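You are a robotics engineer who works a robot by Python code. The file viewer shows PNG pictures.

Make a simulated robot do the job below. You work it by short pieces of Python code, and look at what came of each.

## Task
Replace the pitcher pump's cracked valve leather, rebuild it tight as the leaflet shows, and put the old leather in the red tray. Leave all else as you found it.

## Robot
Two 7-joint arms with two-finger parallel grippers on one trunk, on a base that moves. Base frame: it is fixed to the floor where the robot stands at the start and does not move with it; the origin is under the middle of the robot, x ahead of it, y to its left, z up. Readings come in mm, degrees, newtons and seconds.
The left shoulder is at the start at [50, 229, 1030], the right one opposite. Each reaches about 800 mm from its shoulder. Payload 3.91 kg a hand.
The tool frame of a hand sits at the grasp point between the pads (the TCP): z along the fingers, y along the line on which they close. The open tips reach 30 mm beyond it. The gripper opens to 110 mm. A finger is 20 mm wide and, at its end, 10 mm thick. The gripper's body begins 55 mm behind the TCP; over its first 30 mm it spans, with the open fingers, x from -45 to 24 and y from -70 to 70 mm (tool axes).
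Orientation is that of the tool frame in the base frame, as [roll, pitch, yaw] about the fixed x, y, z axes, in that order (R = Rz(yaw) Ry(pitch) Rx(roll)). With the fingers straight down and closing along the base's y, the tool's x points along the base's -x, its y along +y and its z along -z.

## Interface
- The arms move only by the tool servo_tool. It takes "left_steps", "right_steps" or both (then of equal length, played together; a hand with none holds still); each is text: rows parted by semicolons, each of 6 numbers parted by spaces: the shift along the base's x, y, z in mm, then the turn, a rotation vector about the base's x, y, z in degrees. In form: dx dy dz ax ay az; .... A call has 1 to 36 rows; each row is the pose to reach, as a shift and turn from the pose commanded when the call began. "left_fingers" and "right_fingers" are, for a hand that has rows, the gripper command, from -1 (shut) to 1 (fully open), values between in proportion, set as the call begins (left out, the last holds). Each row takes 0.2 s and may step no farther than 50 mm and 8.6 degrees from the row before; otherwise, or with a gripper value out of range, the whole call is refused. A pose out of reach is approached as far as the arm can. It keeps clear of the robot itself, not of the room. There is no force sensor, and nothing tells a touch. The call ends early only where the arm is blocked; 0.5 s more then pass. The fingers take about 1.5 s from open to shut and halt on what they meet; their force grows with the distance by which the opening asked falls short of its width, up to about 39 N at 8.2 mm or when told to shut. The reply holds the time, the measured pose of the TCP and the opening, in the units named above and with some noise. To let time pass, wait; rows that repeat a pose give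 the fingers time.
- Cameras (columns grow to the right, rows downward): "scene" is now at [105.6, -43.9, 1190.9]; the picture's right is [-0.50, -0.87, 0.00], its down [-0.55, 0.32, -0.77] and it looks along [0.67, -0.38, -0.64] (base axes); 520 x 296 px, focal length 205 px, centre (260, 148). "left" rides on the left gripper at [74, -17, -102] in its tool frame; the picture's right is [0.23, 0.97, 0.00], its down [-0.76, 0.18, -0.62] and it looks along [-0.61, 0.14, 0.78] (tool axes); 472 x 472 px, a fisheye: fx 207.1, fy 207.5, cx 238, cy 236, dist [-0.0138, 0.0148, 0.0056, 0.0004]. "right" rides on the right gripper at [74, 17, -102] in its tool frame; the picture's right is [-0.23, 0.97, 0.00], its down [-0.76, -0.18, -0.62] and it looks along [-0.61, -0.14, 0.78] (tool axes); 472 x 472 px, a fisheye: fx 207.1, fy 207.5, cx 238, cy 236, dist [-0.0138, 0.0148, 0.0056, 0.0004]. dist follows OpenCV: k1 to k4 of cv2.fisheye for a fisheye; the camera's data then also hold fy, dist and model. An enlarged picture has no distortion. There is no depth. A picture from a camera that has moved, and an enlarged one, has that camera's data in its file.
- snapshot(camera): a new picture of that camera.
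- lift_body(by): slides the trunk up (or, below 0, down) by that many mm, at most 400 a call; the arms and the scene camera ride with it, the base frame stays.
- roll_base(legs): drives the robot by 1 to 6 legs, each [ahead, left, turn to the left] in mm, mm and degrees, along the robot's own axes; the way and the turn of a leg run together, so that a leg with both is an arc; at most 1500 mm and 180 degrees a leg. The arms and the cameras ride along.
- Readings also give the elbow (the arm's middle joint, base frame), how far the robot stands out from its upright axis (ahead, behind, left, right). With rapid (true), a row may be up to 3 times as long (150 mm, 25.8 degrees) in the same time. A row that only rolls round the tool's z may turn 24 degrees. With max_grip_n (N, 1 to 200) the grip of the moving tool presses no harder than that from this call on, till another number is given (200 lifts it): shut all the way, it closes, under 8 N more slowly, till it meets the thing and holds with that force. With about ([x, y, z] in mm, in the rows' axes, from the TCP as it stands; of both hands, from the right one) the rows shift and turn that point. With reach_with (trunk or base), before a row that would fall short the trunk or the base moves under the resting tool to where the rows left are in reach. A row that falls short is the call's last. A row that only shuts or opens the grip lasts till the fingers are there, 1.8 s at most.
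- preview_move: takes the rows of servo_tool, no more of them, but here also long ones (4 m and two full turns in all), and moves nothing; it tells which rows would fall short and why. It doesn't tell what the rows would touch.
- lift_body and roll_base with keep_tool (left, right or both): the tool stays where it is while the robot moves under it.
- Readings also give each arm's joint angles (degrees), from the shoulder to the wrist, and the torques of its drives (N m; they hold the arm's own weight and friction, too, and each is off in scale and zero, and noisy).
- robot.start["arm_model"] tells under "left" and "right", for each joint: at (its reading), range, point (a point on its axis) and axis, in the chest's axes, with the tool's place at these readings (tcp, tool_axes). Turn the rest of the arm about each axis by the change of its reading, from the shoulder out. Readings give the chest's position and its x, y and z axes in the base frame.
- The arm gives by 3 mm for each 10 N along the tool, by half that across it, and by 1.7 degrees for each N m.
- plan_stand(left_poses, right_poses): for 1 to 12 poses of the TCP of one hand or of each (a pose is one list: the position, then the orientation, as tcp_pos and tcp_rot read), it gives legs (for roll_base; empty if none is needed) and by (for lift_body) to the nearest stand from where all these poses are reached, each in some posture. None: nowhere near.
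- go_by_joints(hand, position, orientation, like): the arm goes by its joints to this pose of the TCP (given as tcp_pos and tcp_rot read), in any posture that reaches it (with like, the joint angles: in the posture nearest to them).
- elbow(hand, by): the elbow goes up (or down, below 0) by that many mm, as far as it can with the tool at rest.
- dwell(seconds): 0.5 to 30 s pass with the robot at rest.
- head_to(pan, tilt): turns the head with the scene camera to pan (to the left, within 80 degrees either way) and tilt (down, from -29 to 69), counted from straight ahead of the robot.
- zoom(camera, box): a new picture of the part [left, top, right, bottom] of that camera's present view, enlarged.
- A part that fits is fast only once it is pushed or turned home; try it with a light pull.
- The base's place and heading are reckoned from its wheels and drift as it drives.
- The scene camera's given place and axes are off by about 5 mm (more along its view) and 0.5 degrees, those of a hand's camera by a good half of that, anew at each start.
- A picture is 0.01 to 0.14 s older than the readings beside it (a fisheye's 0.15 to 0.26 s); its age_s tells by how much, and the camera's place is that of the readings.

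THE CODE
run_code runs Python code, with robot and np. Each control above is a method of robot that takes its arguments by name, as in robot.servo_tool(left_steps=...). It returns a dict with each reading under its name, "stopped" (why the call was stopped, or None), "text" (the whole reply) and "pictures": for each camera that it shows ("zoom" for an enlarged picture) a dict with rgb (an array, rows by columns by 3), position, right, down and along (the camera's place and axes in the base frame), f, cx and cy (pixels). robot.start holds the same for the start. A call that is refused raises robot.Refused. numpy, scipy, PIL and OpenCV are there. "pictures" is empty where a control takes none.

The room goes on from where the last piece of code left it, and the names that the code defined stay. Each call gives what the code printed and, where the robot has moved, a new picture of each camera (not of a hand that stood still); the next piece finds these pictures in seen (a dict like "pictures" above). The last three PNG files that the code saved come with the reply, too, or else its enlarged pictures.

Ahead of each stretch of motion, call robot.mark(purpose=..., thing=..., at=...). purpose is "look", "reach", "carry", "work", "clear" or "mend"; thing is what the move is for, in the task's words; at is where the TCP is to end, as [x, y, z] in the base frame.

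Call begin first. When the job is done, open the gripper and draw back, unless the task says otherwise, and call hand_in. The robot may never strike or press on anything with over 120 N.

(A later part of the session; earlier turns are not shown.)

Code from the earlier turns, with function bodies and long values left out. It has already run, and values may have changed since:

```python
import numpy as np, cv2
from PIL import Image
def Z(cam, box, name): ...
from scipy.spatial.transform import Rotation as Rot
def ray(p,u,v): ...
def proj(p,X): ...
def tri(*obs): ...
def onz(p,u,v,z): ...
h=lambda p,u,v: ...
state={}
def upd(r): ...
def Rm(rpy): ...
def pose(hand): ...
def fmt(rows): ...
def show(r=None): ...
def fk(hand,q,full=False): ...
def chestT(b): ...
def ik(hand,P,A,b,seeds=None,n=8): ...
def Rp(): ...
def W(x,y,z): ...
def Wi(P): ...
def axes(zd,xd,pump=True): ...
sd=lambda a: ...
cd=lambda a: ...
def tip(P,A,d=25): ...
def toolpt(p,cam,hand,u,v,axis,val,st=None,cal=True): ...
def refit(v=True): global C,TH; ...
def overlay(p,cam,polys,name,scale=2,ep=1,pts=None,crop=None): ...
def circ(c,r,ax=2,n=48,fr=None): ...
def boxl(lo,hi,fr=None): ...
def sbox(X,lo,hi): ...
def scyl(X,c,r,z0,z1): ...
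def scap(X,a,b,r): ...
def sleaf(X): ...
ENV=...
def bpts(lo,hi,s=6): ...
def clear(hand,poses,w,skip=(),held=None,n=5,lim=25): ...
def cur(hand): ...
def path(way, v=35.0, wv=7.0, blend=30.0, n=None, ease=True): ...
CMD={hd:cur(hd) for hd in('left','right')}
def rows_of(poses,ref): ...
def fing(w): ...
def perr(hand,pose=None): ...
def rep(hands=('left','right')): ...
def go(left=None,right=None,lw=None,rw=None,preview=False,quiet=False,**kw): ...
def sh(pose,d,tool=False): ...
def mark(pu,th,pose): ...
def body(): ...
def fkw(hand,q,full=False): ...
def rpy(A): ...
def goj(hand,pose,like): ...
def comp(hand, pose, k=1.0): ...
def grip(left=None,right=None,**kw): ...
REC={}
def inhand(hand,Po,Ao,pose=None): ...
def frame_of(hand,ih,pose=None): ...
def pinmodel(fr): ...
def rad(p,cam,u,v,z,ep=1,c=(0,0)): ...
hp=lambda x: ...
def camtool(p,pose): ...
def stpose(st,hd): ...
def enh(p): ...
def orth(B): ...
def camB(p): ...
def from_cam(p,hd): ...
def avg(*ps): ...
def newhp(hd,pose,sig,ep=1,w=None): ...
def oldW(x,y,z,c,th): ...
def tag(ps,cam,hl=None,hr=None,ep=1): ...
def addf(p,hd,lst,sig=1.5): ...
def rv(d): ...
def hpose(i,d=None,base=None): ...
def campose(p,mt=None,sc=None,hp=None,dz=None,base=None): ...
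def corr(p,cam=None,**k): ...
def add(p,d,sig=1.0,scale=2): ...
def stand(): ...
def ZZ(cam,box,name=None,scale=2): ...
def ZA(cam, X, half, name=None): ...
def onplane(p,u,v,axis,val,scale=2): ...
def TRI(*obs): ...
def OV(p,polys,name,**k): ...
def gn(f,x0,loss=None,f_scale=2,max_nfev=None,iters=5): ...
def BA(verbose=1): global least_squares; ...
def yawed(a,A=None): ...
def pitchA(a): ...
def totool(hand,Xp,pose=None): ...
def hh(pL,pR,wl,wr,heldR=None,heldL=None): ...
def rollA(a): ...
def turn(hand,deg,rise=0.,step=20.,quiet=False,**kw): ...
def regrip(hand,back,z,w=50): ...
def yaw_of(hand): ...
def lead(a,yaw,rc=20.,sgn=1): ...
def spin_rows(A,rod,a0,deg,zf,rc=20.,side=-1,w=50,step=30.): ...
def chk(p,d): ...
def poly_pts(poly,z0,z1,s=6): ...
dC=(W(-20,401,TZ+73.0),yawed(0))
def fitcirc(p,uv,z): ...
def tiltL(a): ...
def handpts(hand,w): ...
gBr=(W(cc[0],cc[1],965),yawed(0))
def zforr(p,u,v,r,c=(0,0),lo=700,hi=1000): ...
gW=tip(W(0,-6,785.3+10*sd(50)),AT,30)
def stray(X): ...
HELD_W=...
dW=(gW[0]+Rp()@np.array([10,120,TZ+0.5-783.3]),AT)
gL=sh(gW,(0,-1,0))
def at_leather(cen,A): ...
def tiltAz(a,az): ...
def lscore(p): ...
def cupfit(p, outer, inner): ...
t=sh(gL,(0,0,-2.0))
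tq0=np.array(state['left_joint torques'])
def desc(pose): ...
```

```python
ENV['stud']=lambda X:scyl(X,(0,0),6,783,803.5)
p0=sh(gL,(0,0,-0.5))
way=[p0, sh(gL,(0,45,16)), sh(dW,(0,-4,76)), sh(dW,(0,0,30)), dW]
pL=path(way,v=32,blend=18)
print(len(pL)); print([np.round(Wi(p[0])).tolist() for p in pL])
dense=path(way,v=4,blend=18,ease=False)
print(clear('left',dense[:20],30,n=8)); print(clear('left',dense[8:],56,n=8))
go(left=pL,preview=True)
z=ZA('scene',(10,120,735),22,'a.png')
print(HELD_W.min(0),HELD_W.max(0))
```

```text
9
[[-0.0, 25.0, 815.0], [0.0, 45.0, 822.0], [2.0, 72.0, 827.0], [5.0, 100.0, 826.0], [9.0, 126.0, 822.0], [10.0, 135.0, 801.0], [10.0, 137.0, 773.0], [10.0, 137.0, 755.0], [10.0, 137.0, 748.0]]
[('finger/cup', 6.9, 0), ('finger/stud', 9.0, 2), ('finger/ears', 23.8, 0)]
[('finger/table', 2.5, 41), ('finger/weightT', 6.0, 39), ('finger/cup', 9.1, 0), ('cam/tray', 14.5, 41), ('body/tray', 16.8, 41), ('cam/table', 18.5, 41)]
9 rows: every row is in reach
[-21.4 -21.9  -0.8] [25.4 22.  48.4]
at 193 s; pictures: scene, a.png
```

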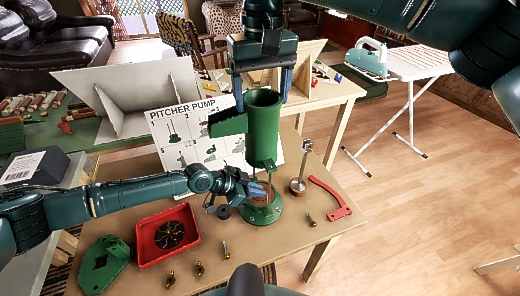

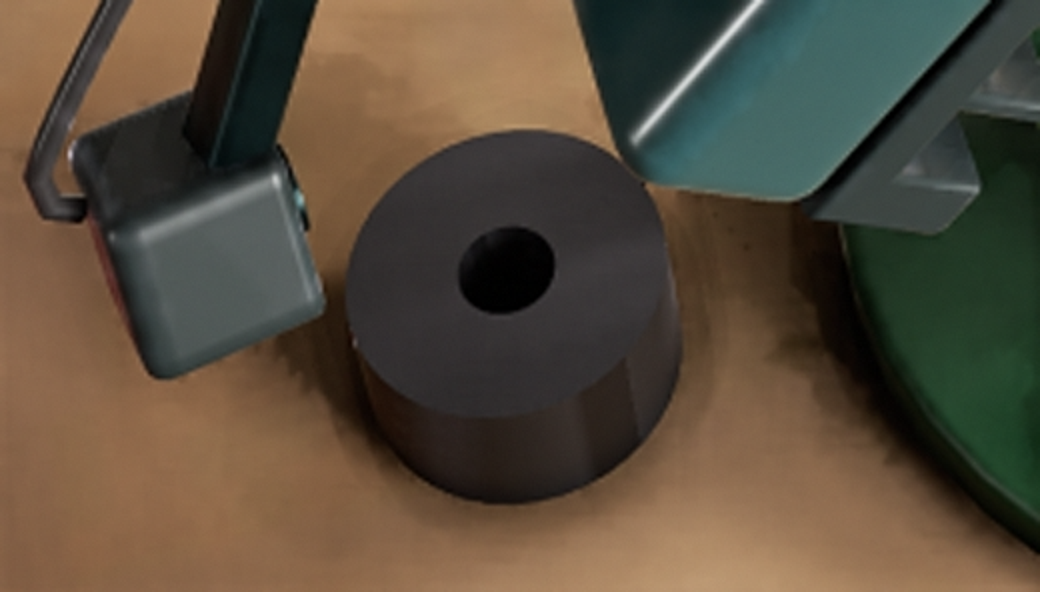

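```python
print(fitcirc(z,[(346,295),(400,175),(520,129),(620,160),(667,250),(620,365),(490,416),(380,375)],742.6))
print(fitcirc(z,[(458,272),(475,238),(512,226),(546,240),(555,268),(537,303),(500,314),(468,300)],742.6))
mark('clear','new leather',sh(gL,(0,45,16)))
grip0=go(left=[p0],lw=32,quiet=True)
mark('reach','weight',dW)
go(left=pL,lw=56)
z1=ZA('scene',(10,120,735),22,'a.png'); z2=ZA('scene',(0,0,785),26,'b.png')
```

```text
(array([ 10.2, 121.2]), np.float64(22.06), 0.2)
(array([ 10.2, 121.3]), np.float64(6.76), 0.14)
left tcp(pump) [ 11.69 137.33 749.5 ] w 56.3 meas-cmd [1.69 0.35 1.46] [1.1  0.53 0.11] q [46, 45, -84, 87, 105, -26, -60]
t 195.7 stopped None chest z 1171.9
at 196 s; pictures: scene, left, a.png, b.png
```

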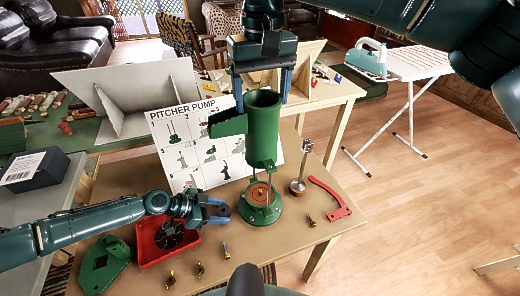

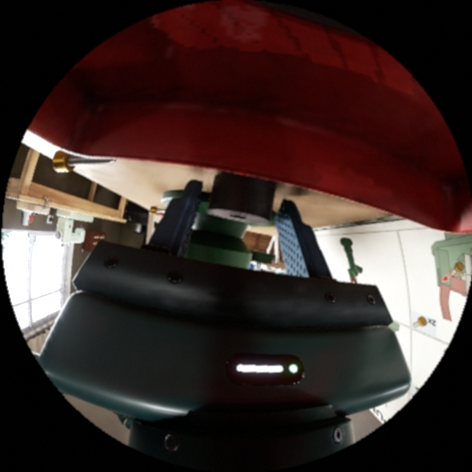

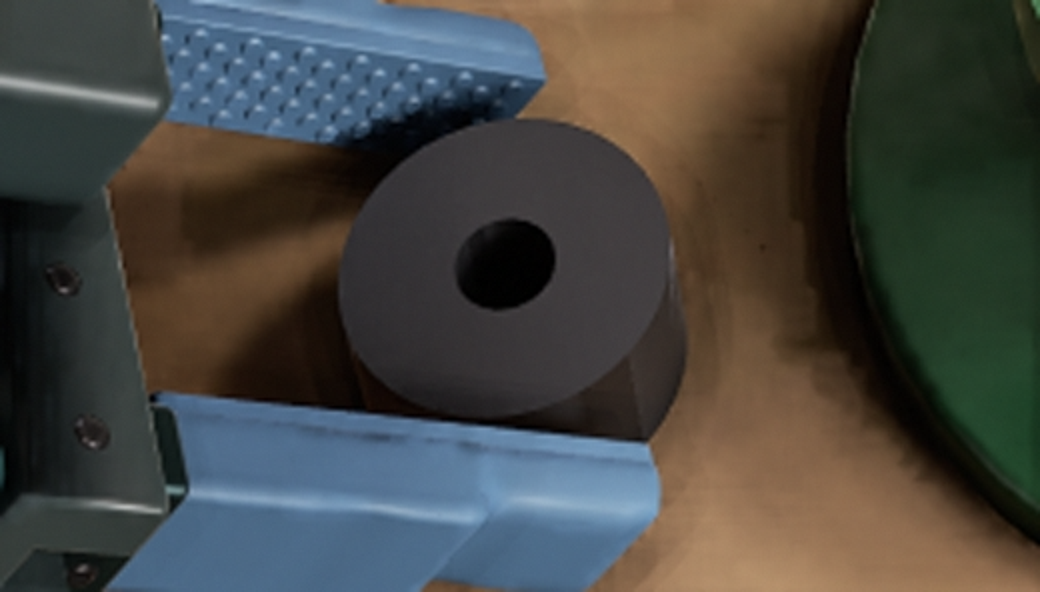

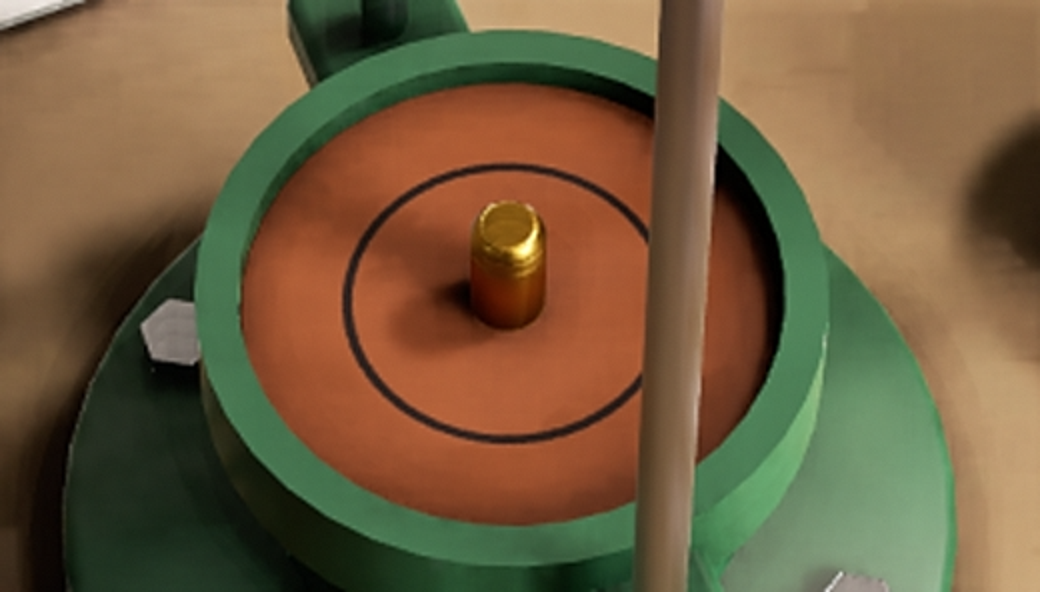

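```python
print('ring',fitcirc(z2,[(347,300),(385,210),(505,166),(600,195),(640,235),(630,390),(510,440),(400,405)],783.3))
print('cup',fitcirc(z2,[(195,300),(260,130),(510,29),(740,120),(829,300),(760,470),(510,566),(280,480)],787.7))
print('stud top',onplane(z2,509,224,2,803.5))
print('weight',fitcirc(z1,[(455,266),(472,232),(512,217),(546,232),(556,262),(537,297),(498,310),(466,296)],742.6))
grip(left=0)
del ENV['weightT']
hovW=sh(gW,(0,-1,28))
way=[dW,sh(dW,(0,0,60)),sh(hovW,(0,85,4)),sh(hovW,(0,20,3)),hovW]
dense=path(way,v=4,blend=20,ease=False)
print(clear('left',dense[6:],44,held=HELD_W,n=8))
pL=path(way,v=30,blend=20); print(len(pL))
```

```text
ring (array([0.2, 1.3]), np.float64(25.37), 0.27)
cup (array([-0.1,  0.4]), np.float64(49.94), 0.42)
stud top [  0.2   0.7 803.5]
weight (array([ 10.2, 121.3]), np.float64(6.78), 0.09)
left tcp(pump) [ 11.56 137.62 749.  ] w 43.6 meas-cmd [1.56 0.64 0.96] [1.1  0.33 0.23] q [46, 45, -84, 88, 105, -26, -59]
t 196.7 stopped None chest z 1171.7
[('held/stud', 7.8, 43), ('finger/stud', 18.8, 43), ('finger/rods', 21.2, 43), ('body/barrel', 21.4, 43), ('held/cup', 23.6, 43)]
9
at 197 s; pictures: scene, left
```

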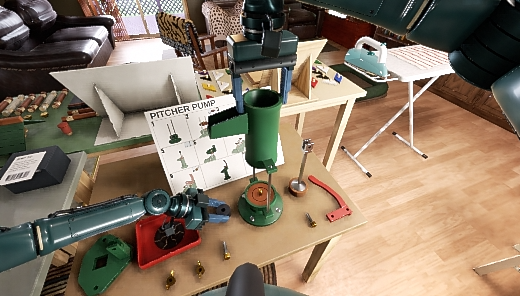

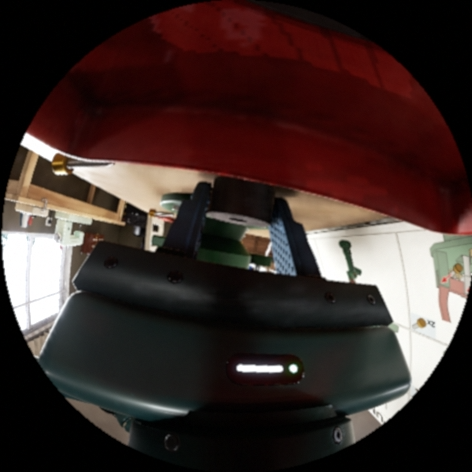

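```python
hovW=sh(gW,(0,-0.3,26))
way=[dW,sh(dW,(0,0,60)),sh(hovW,(0,85,4)),sh(hovW,(0,20,4)),hovW]
pL=path(way,v=28,blend=20)
mark('carry','weight',gW)
go(left=pL)
z1=ZA('scene',(0,0,815),26,'a.png'); z2=ZA('left',(0,0,805),45,'b.png')
```

```text
left tcp(pump) [  0.13  17.63 839.2 ] w 43.6 meas-cmd [0.13 0.95 0.96] [0.1  0.32 0.23] q [61, 33, -90, 92, 81, -28, -20]
t 199.2 stopped None chest z 1170.7
at 199 s; pictures: scene, left, a.png, b.png
```

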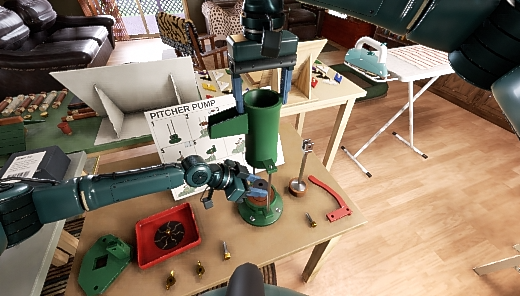

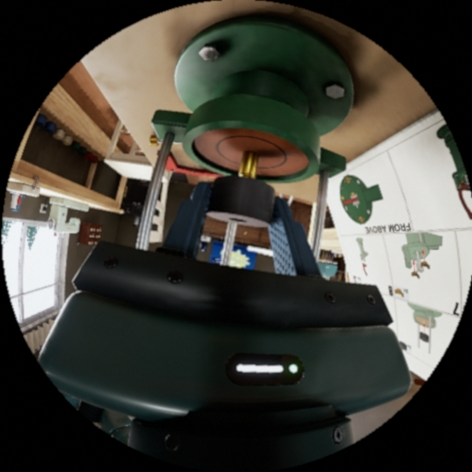

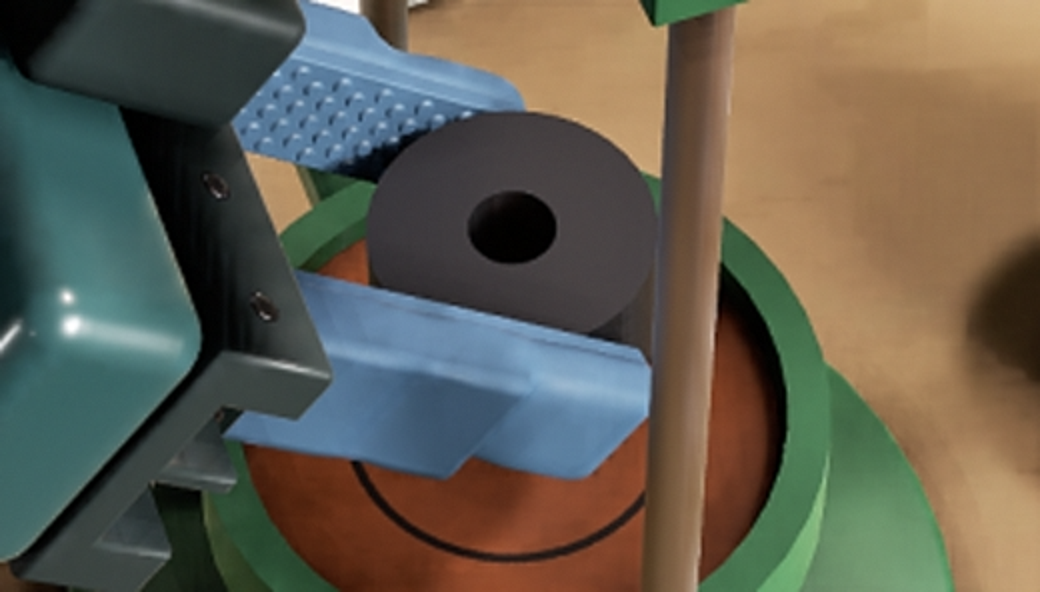

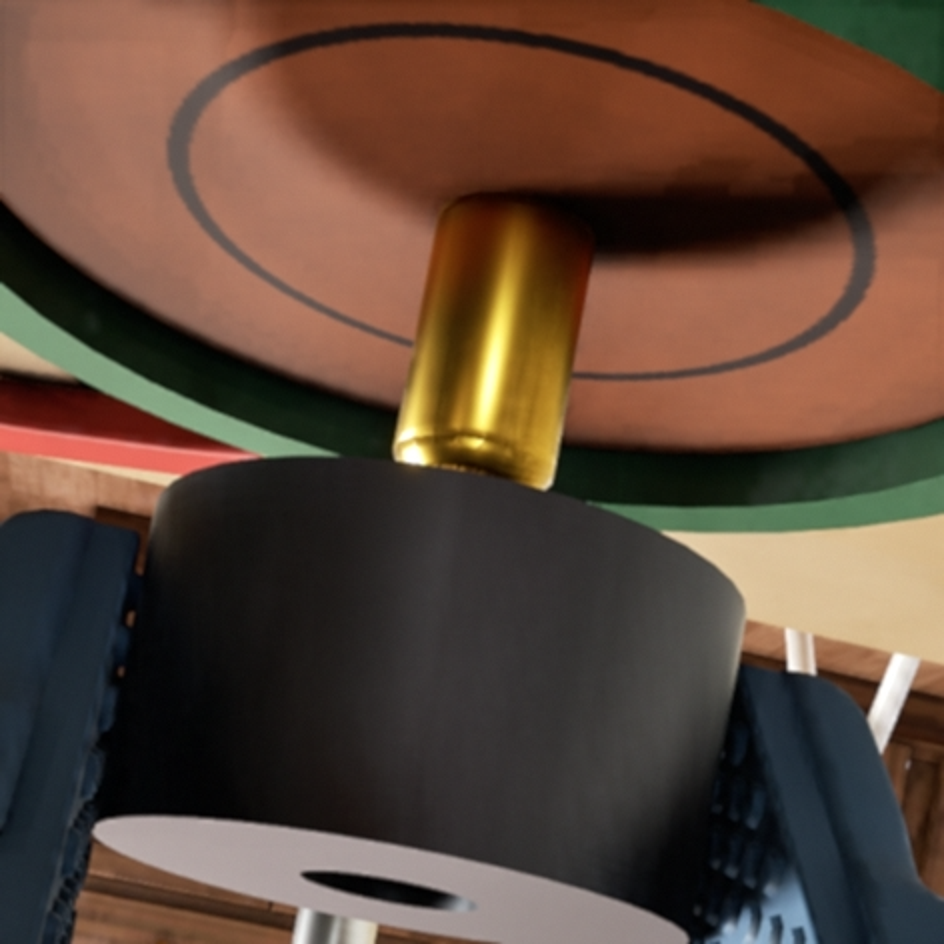

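```python
for zt in (832.8,833.5): print(fitcirc(z1,[(468,228),(482,200),(512,190),(543,200),(556,228),(542,254),(512,264),(481,254)],zt))
print('tri hole',TRI((z1,512,227),(z2,388,890)))
print('left cam: hole',onplane(z2,388,890,1,0.8),'stud',onplane(z2,477,455,1,0.8), onplane(z2,515,225,1,0.8))
print('weight sides',onplane(z2,150,520,1,.8),onplane(z2,745,605,1,.8))
```

```text
(array([0.5, 0.6]), np.float64(6.74), 0.09)
(array([0. , 0.8]), np.float64(6.73), 0.09)
tri hole (array([ -0.4,   0.9, 833.7]), [0.2, 0.2])
left cam: hole [ -0.6   0.8 833.5] stud [  0.2   0.8 800.7] [ -0.1   0.8 783.3]
weight sides [-22.3   0.8 810.7] [ 22.2   0.8 807.3]
at 199 s; pictures: none, as the robot has not moved
```

```python
tq0=np.array(state['left_joint torques'])
seatW=sh(gW,(0.2,-0.3,-0.8))
go(left=path([hovW,seatW],n=5))
print(np.round(np.array(state['left_joint torques'])-tq0,2))
z1=ZA('scene',(0,0,795),26,'a.png'); z2=ZA('left',(0,0,795),45,'b.png')
```

```text
left tcp(pump) [  0.94  17.63 812.3 ] w 43.6 meas-cmd [0.74 0.95 0.86] [0.1  0.26 0.21] q [59, 31, -90, 89, 82, -26, -24]
t 200.6 stopped None chest z 1170.8
[-1.1  0.5 -1.8  0.   0.1 -0.7  0. ]
at 201 s; pictures: scene, left, a.png, b.png
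```

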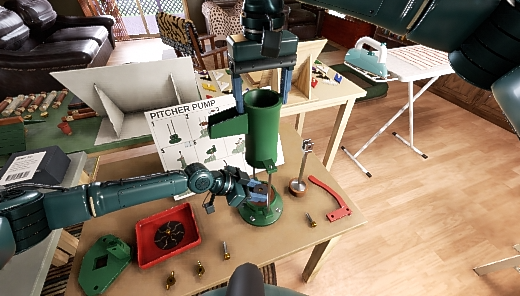

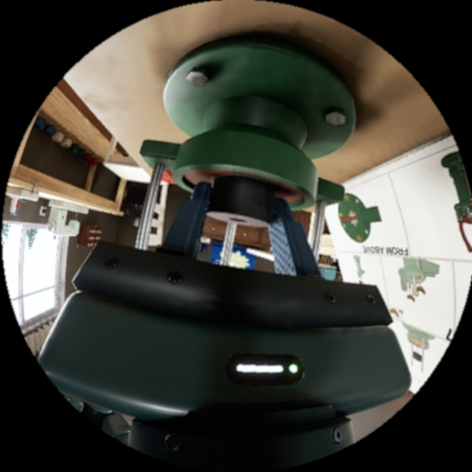

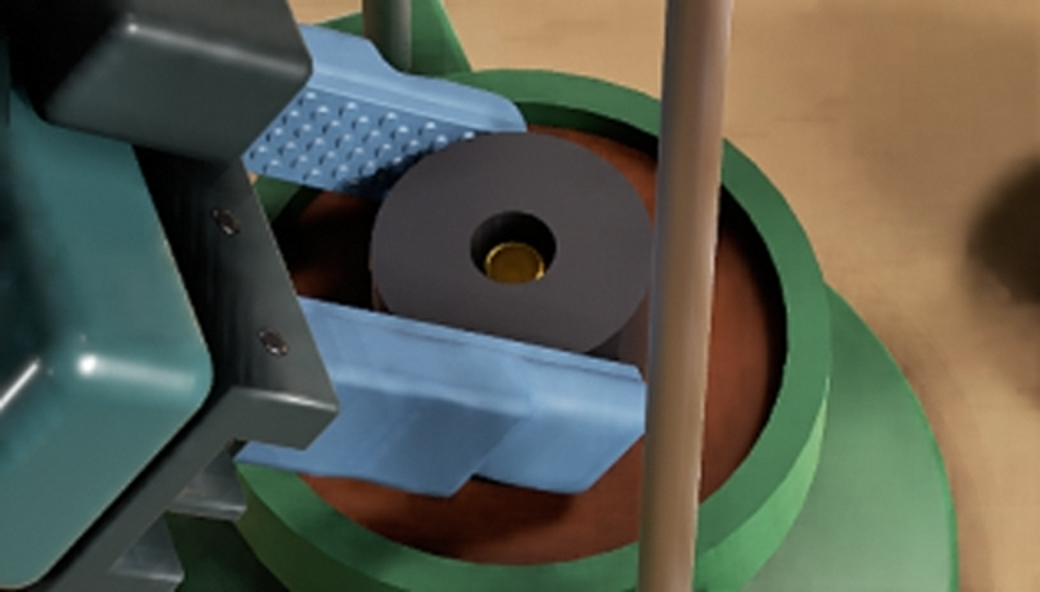

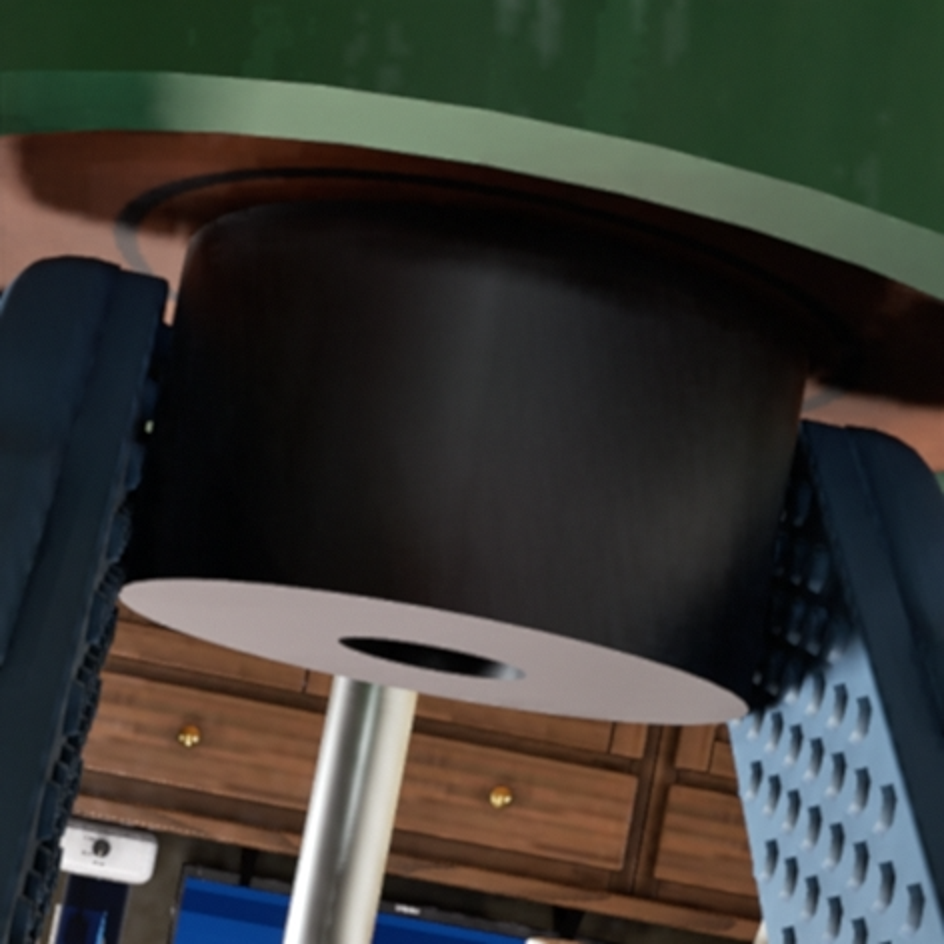

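```python
print('weight top',TRI((z1,513,247),(z2,431,658)))
ENV['weight']=lambda X:scyl(X,(0,0.5),22,783,807.5); del ENV['stud']
way=[seatW,sh(gW,(0,55,16)),sh(gW,(0,150,45)),(W(-15,340,890),rv(Rot.from_matrix(dC[1]@gW[1].T).as_rotvec()*180/np.pi*0.72)@gW[1]),sh(dC,(0,0,62)),dC]
dense=path(way,v=4,wv=1,blend=25,ease=False)
print(clear('left',dense,56,n=8,lim=40))
pL=path(way,v=40,wv=7.5,blend=25); print(len(pL))
go(left=pL,preview=True)
z=ZA('scene',(-20,420,760),40,'a.png')
```

```text
weight top (array([  0.2,   0.3, 807. ]), [0.5, 0.5])
[('finger/cup', 2.1, 3), ('finger/weight', 5.8, 0), ('finger/ears', 11.3, 0), ('finger/tray', 13.1, 155), ('finger/capT', 15.7, 144), ('finger/rods', 18.1, 0)]
21
21 rows: every row is in reach
at 201 s; pictures: scene, a.png
```

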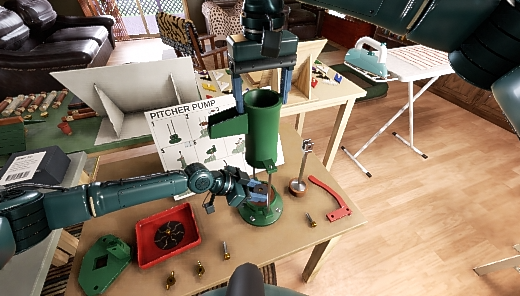

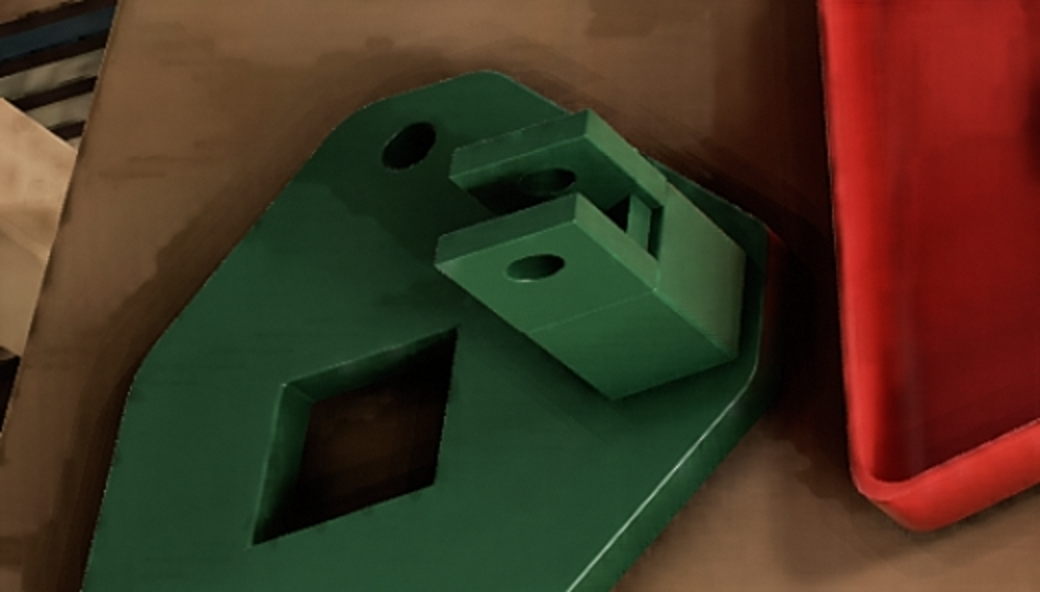

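```python
pts=np.array([onplane(z,u,v,2,803.4) for u,v in [(587,110),(455,150),(436,266),(575,222)]]); print(pts.round(1),pts.mean(0).round(1))
way=[seatW,sh(gW,(0,24,18)),sh(gW,(0,150,48)),(W(-15,340,890),rv(Rot.from_matrix(dC[1]@gW[1].T).as_rotvec()*180/np.pi*0.72)@gW[1]),sh(dC,(0,0,62)),dC]
dense=path(way,v=4,wv=1,blend=22,ease=False)
print(clear('left',dense,54,n=8,lim=40))
pL=path(way,v=40,wv=7.5,blend=22); print(len(pL))
mark('clear','weight',sh(gW,(0,150,48)))
go(left=[seatW],lw=54,quiet=True)
mark('reach','cap',dC)
go(left=pL)
z1=ZA('scene',(0,0,795),26,'a.png'); z2=ZA('scene',(-20,410,770),40,'b.png')
```

```text
[[ -9.4 391.6 803.4]
 [ -9.3 414.7 803.4]
 [-32.3 414.6 803.4]
 [-32.3 391.1 803.4]] [-20.8 403.  803.4]
[('finger/weight', 4.8, 0), ('finger/cup', 4.9, 2), ('finger/ears', 12.8, 0), ('finger/tray', 13.1, 156), ('finger/capT', 15.0, 145), ('finger/rods', 18.5, 0)]
21
left tcp(pump) [-19.66 401.79 793.4 ] w 54.5 meas-cmd [0.34 0.79 1.8 ] [0.2  0.2  0.11] q [60, 75, -93, 113, 69, -64, 61]
t 205.9 stopped None chest z 1170.1
at 206 s; pictures: scene, left, a.png, b.png
```

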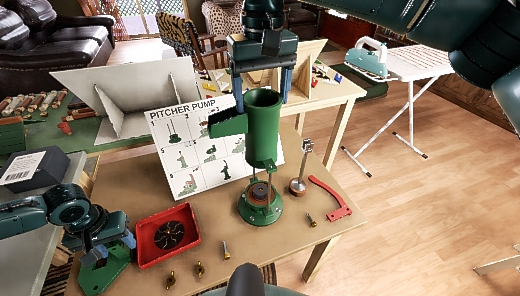

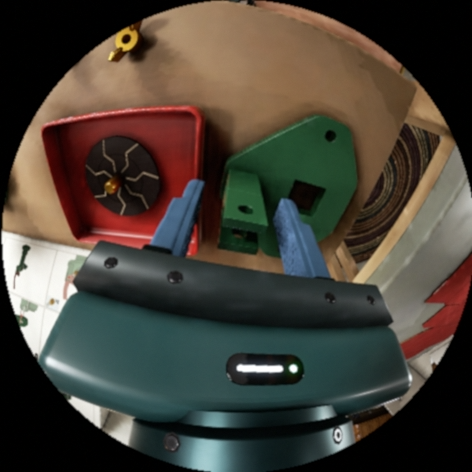

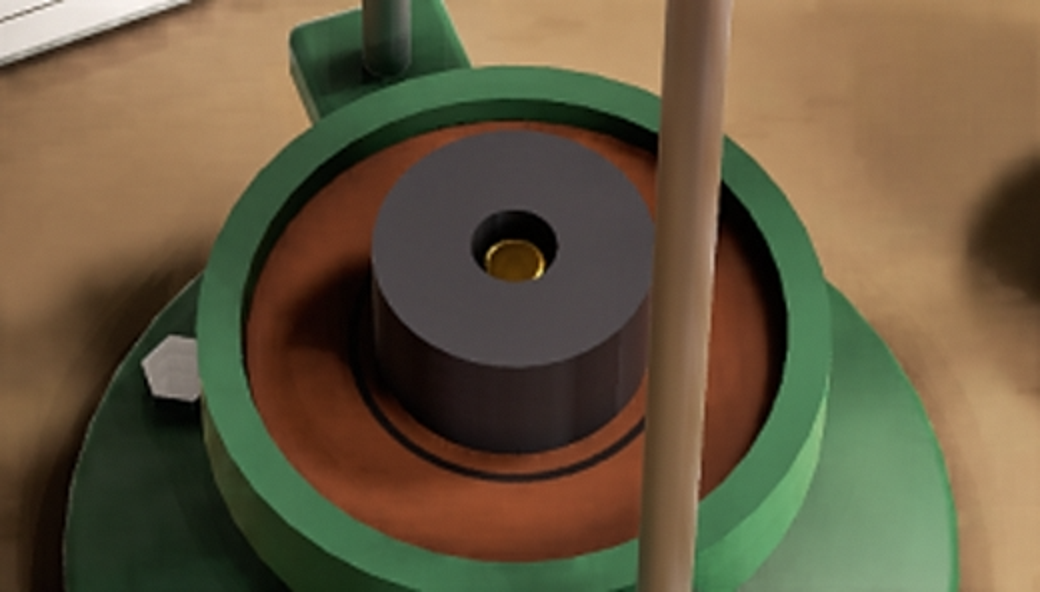

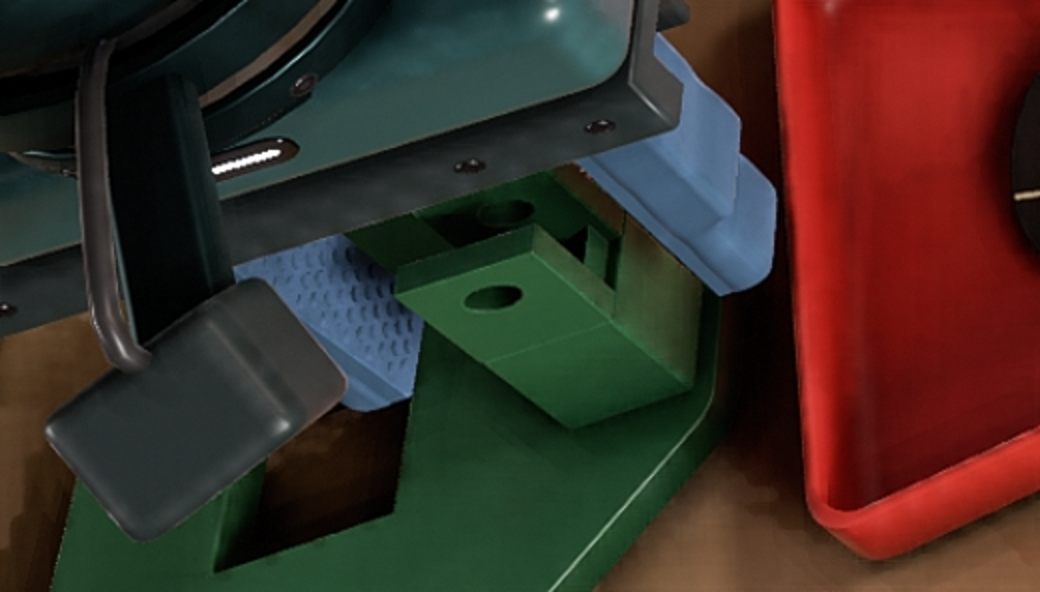

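```python
mark('carry','barrel',gBr)
tq0=np.array(state['right_joint torques']); print(perr('right'))
hb=sh(gBr,(0,0,10))
go(right=path([CMD['right'],hb],v=22))
print(np.round(np.array(state['right_joint torques'])-tq0,2))
z1=ZA('scene',(0,0,795),30,'a.png'); z2=ZA('left',(0,0,800),40,'b.png')
```

```text
(array([ 1.7, -0.6, -0.7]), array([-0.1, -0. ,  0.1]))
right tcp(pump) [ -1.4   -2.12 974.8 ] w 83.7 meas-cmd [-0.23 -1.08 -0.2 ] [-0.1  -0.1   0.01] q [94, 16, -96, 84, 94, -85, 50]
t 208.4 stopped None chest z 1168.9
[ 0.1 -1.6  0.8  1.9 -0.1  0.1  0.1]
at 208 s; pictures: scene, right, a.png, b.png
```

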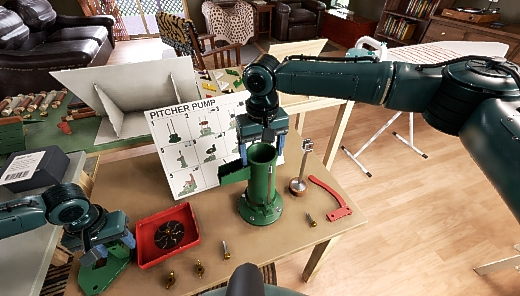

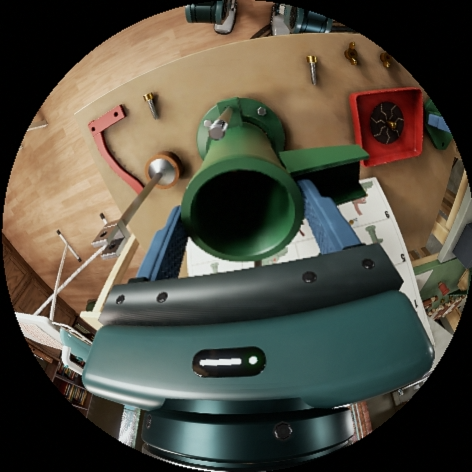

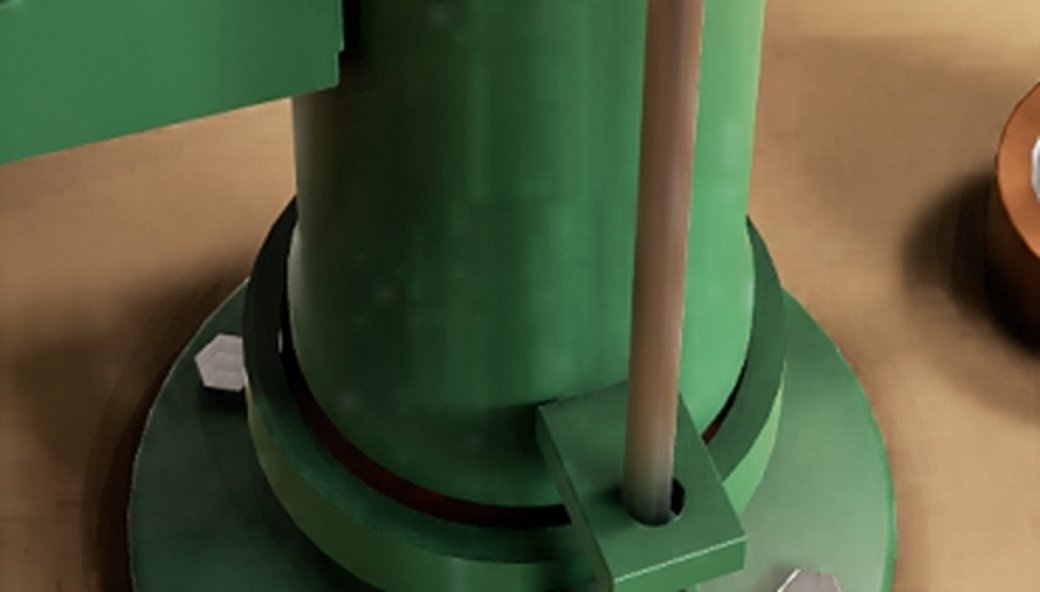

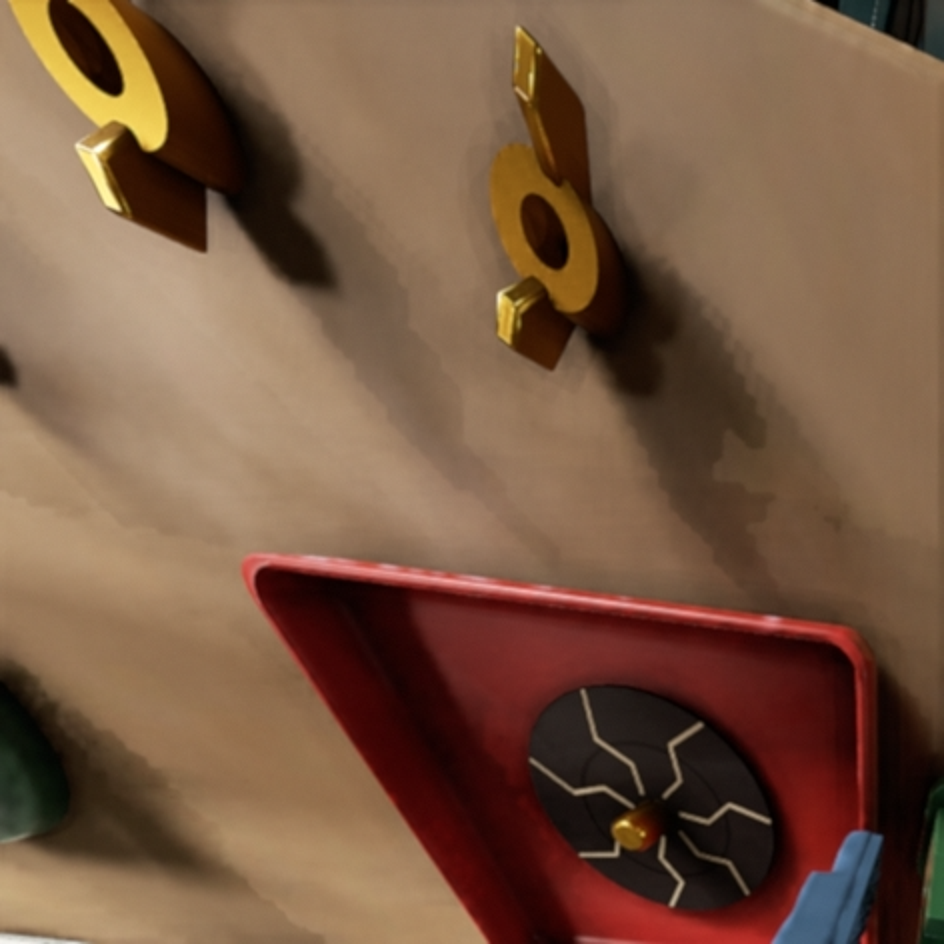

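```python
print('barrel bottom',fitcirc(z1,[(287,300),(300,375),(345,440),(420,485),(520,507),(715,420),(745,360),(753,300)],793.3))
print('cup outer',fitcirc(z1,[(243,320),(262,420),(330,505),(430,550),(520,563),(740,470),(780,380),(785,300)],787.7))
print('lug hole',fitcirc(z1,[(622,497),(650,526),(678,516),(686,497),(674,477)],803))
seatB=sh(gBr,(0,0.9,-1.5))
go(right=path([hb,sh(gBr,(0,0.9,6)),seatB],n=5,blend=2))
print(np.round(np.array(state['right_joint torques'])-tq0,2))
z1=ZA('scene',(0,0,795),30,'a.png'); z2=ZA('scene',(0,0,950),40,'b.png')
```

```text
barrel bottom (array([ 0.2, -0.9]), np.float64(42.6), 0.16)
cup outer (array([0.1, 0.1]), np.float64(50.07), 0.35)
lug hole (array([-51.5,  -6.1]), np.float64(5.44), 0.06)
right tcp(pump) [ -1.95   0.64 963.7 ] w 83.7 meas-cmd [-0.78  0.78  0.2 ] [-0.1  -0.2   0.01] q [93, 15, -97, 84, 94, -84, 50]
t 209.6 stopped None chest z 1169.3
[-1.8 -1.4 -0.5  2.1  0.  -0.   0. ]
at 210 s; pictures: scene, right, a.png, b.png
```

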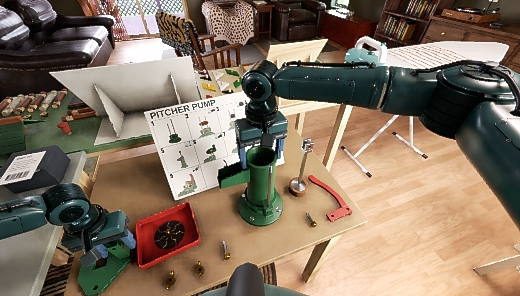

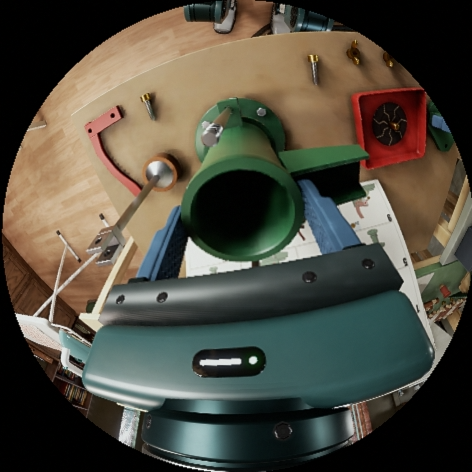

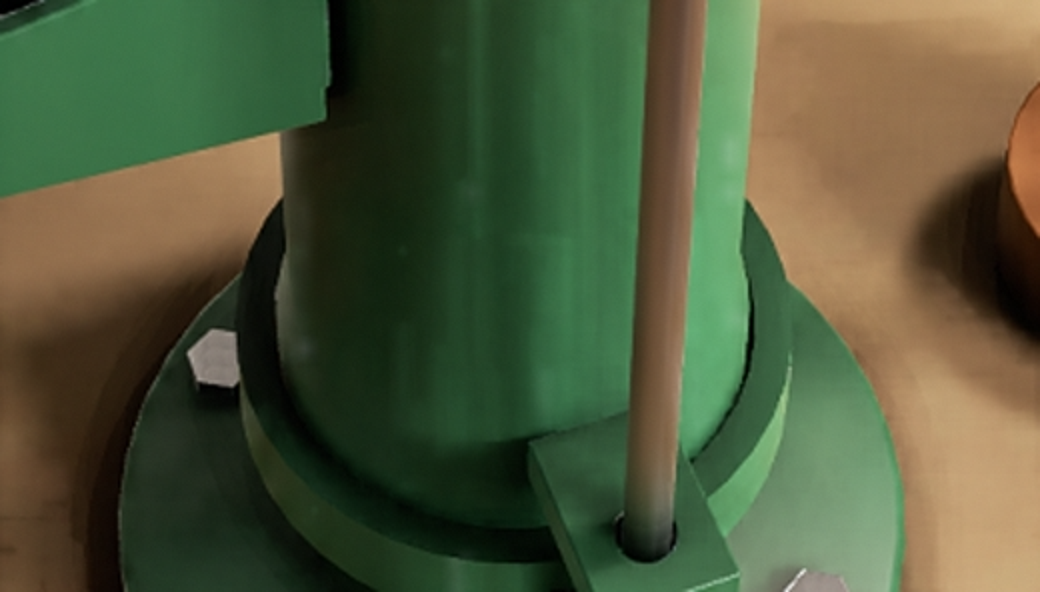

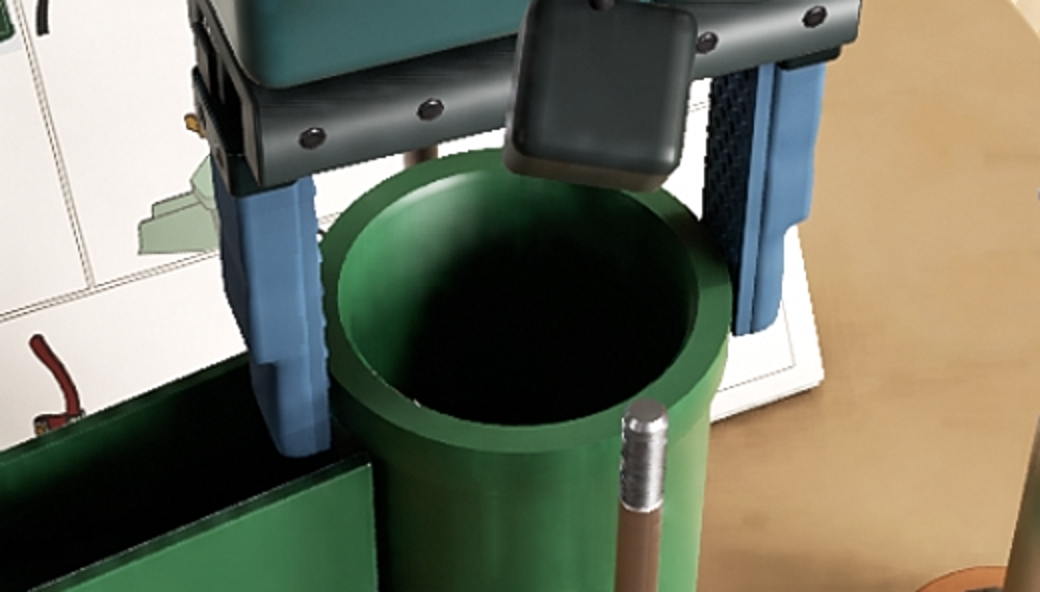

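```python
for zt in (952,953.5,955): print(zt,fitcirc(z2,[(338,295),(365,225),(430,178),(660,220),(698,290),(680,355),(610,408),(520,425),(430,407),(365,360)],zt))
print(state['right_joint torques'])
z3=ZZ('right',[150,120,340,310],'c.png')
```

```text
952 (array([0.9, 0.2]), np.float64(35.66), 0.45)
953.5 (array([-0.5,  0.8]), np.float64(35.52), 0.45)
955 (array([-1.8,  1.3]), np.float64(35.38), 0.45)
[19.95, 0.23, 10.82, -1.05, 0.22, 0.0, -0.07]
at 210 s; pictures: c.png
```

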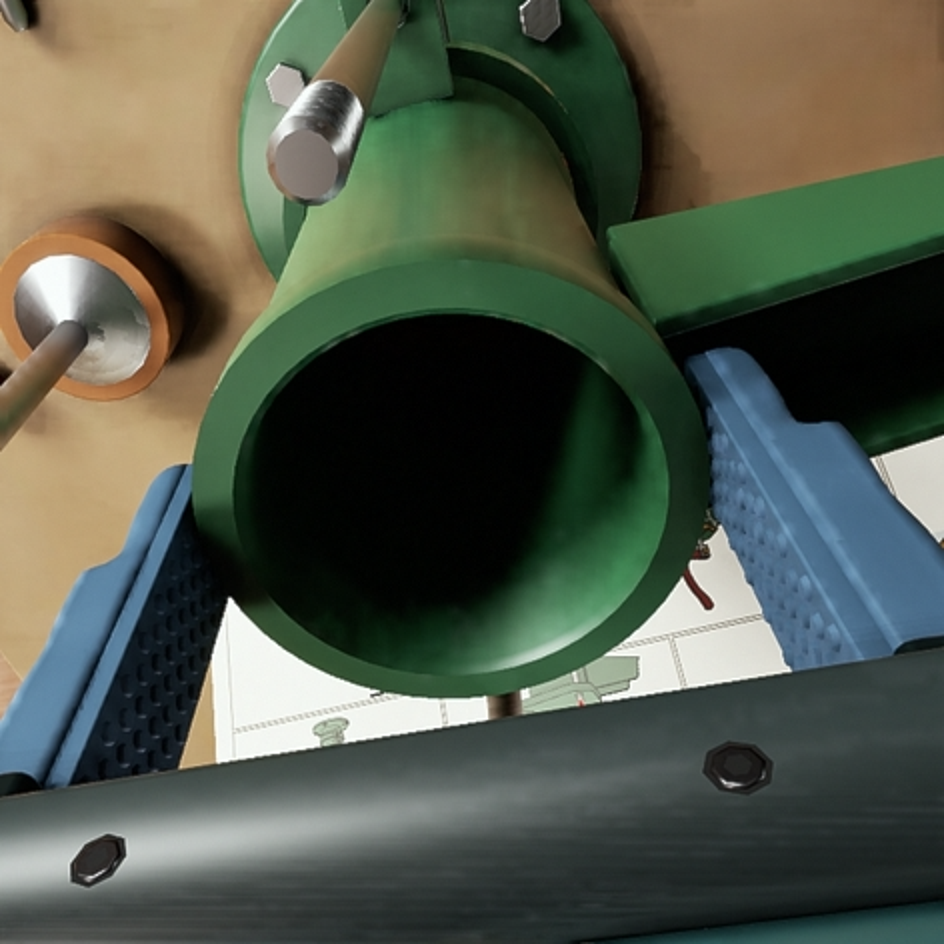

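```python
tq0=np.array(state['right_joint torques'])
mark('work','barrel',sh(seatB,(0,0,-2)))
go(right=[sh(seatB,(0,0,-1.2)),sh(seatB,(0,0,-2.2))])
print(np.round(np.array(state['right_joint torques'])-tq0,2))
dP=REC['plunger_down']
hovP=sh(dP,(0.5,-0.5,46))
mark('clear','barrel',sh(gBr,(0,0,45)))
go(right=[sh(seatB,(0,0,-0.5))],rw=98,quiet=True)
mark('reach','plunger',dP)
pR=path([CMD['right'],sh(gBr,(0,0,50)),sh(hovP,(0,30,16)),hovP],v=32,blend=14)
for k in ('barrel','spout','lugs'): ENV.pop(k)
ENV['barrel']=lambda X:scyl(X,(0,0),42.5,783,953.5)
ENV['spout']=lambda X:sbox(X,(-25,35,885),(25,116,937))
print(clear('right',path([CMD['right'],sh(gBr,(0,0,50)),sh(hovP,(0,30,16)),hovP],v=3,blend=14,ease=False),98))
go(right=pR)
z1=ZA('scene',(0,0,950),40,'a.png'); z2=ZA('scene',(10,-145,935),22,'b.png'); z3=ZA('right',(10,-145,940),50,'c.png')
```

```text
right tcp(pump) [ -1.96   0.74 963.7 ] w 83.7 meas-cmd [-0.8   0.88  2.4 ] [-0.1  -0.2   0.01] q [93, 15, -97, 83, 94, -84, 50]
t 210.1 stopped None chest z 1169.3
[-2.4  0.3 -1.6  0.4  0.   0.1  0. ]
[('finger/spout', -1.1, 0), ('finger/barrel', 6.0, 6)]
right tcp(pump) [  11.16 -145.17  990.7 ] w 97.8 meas-cmd [0.66 0.33 0.3 ] [-0.1  -0.2   0.11] q [94, 30, -96, 78, 94, -87, 30]
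t 213.7 stopped None chest z 1172.4
at 214 s; pictures: scene, right, a.png, b.png, c.png
```

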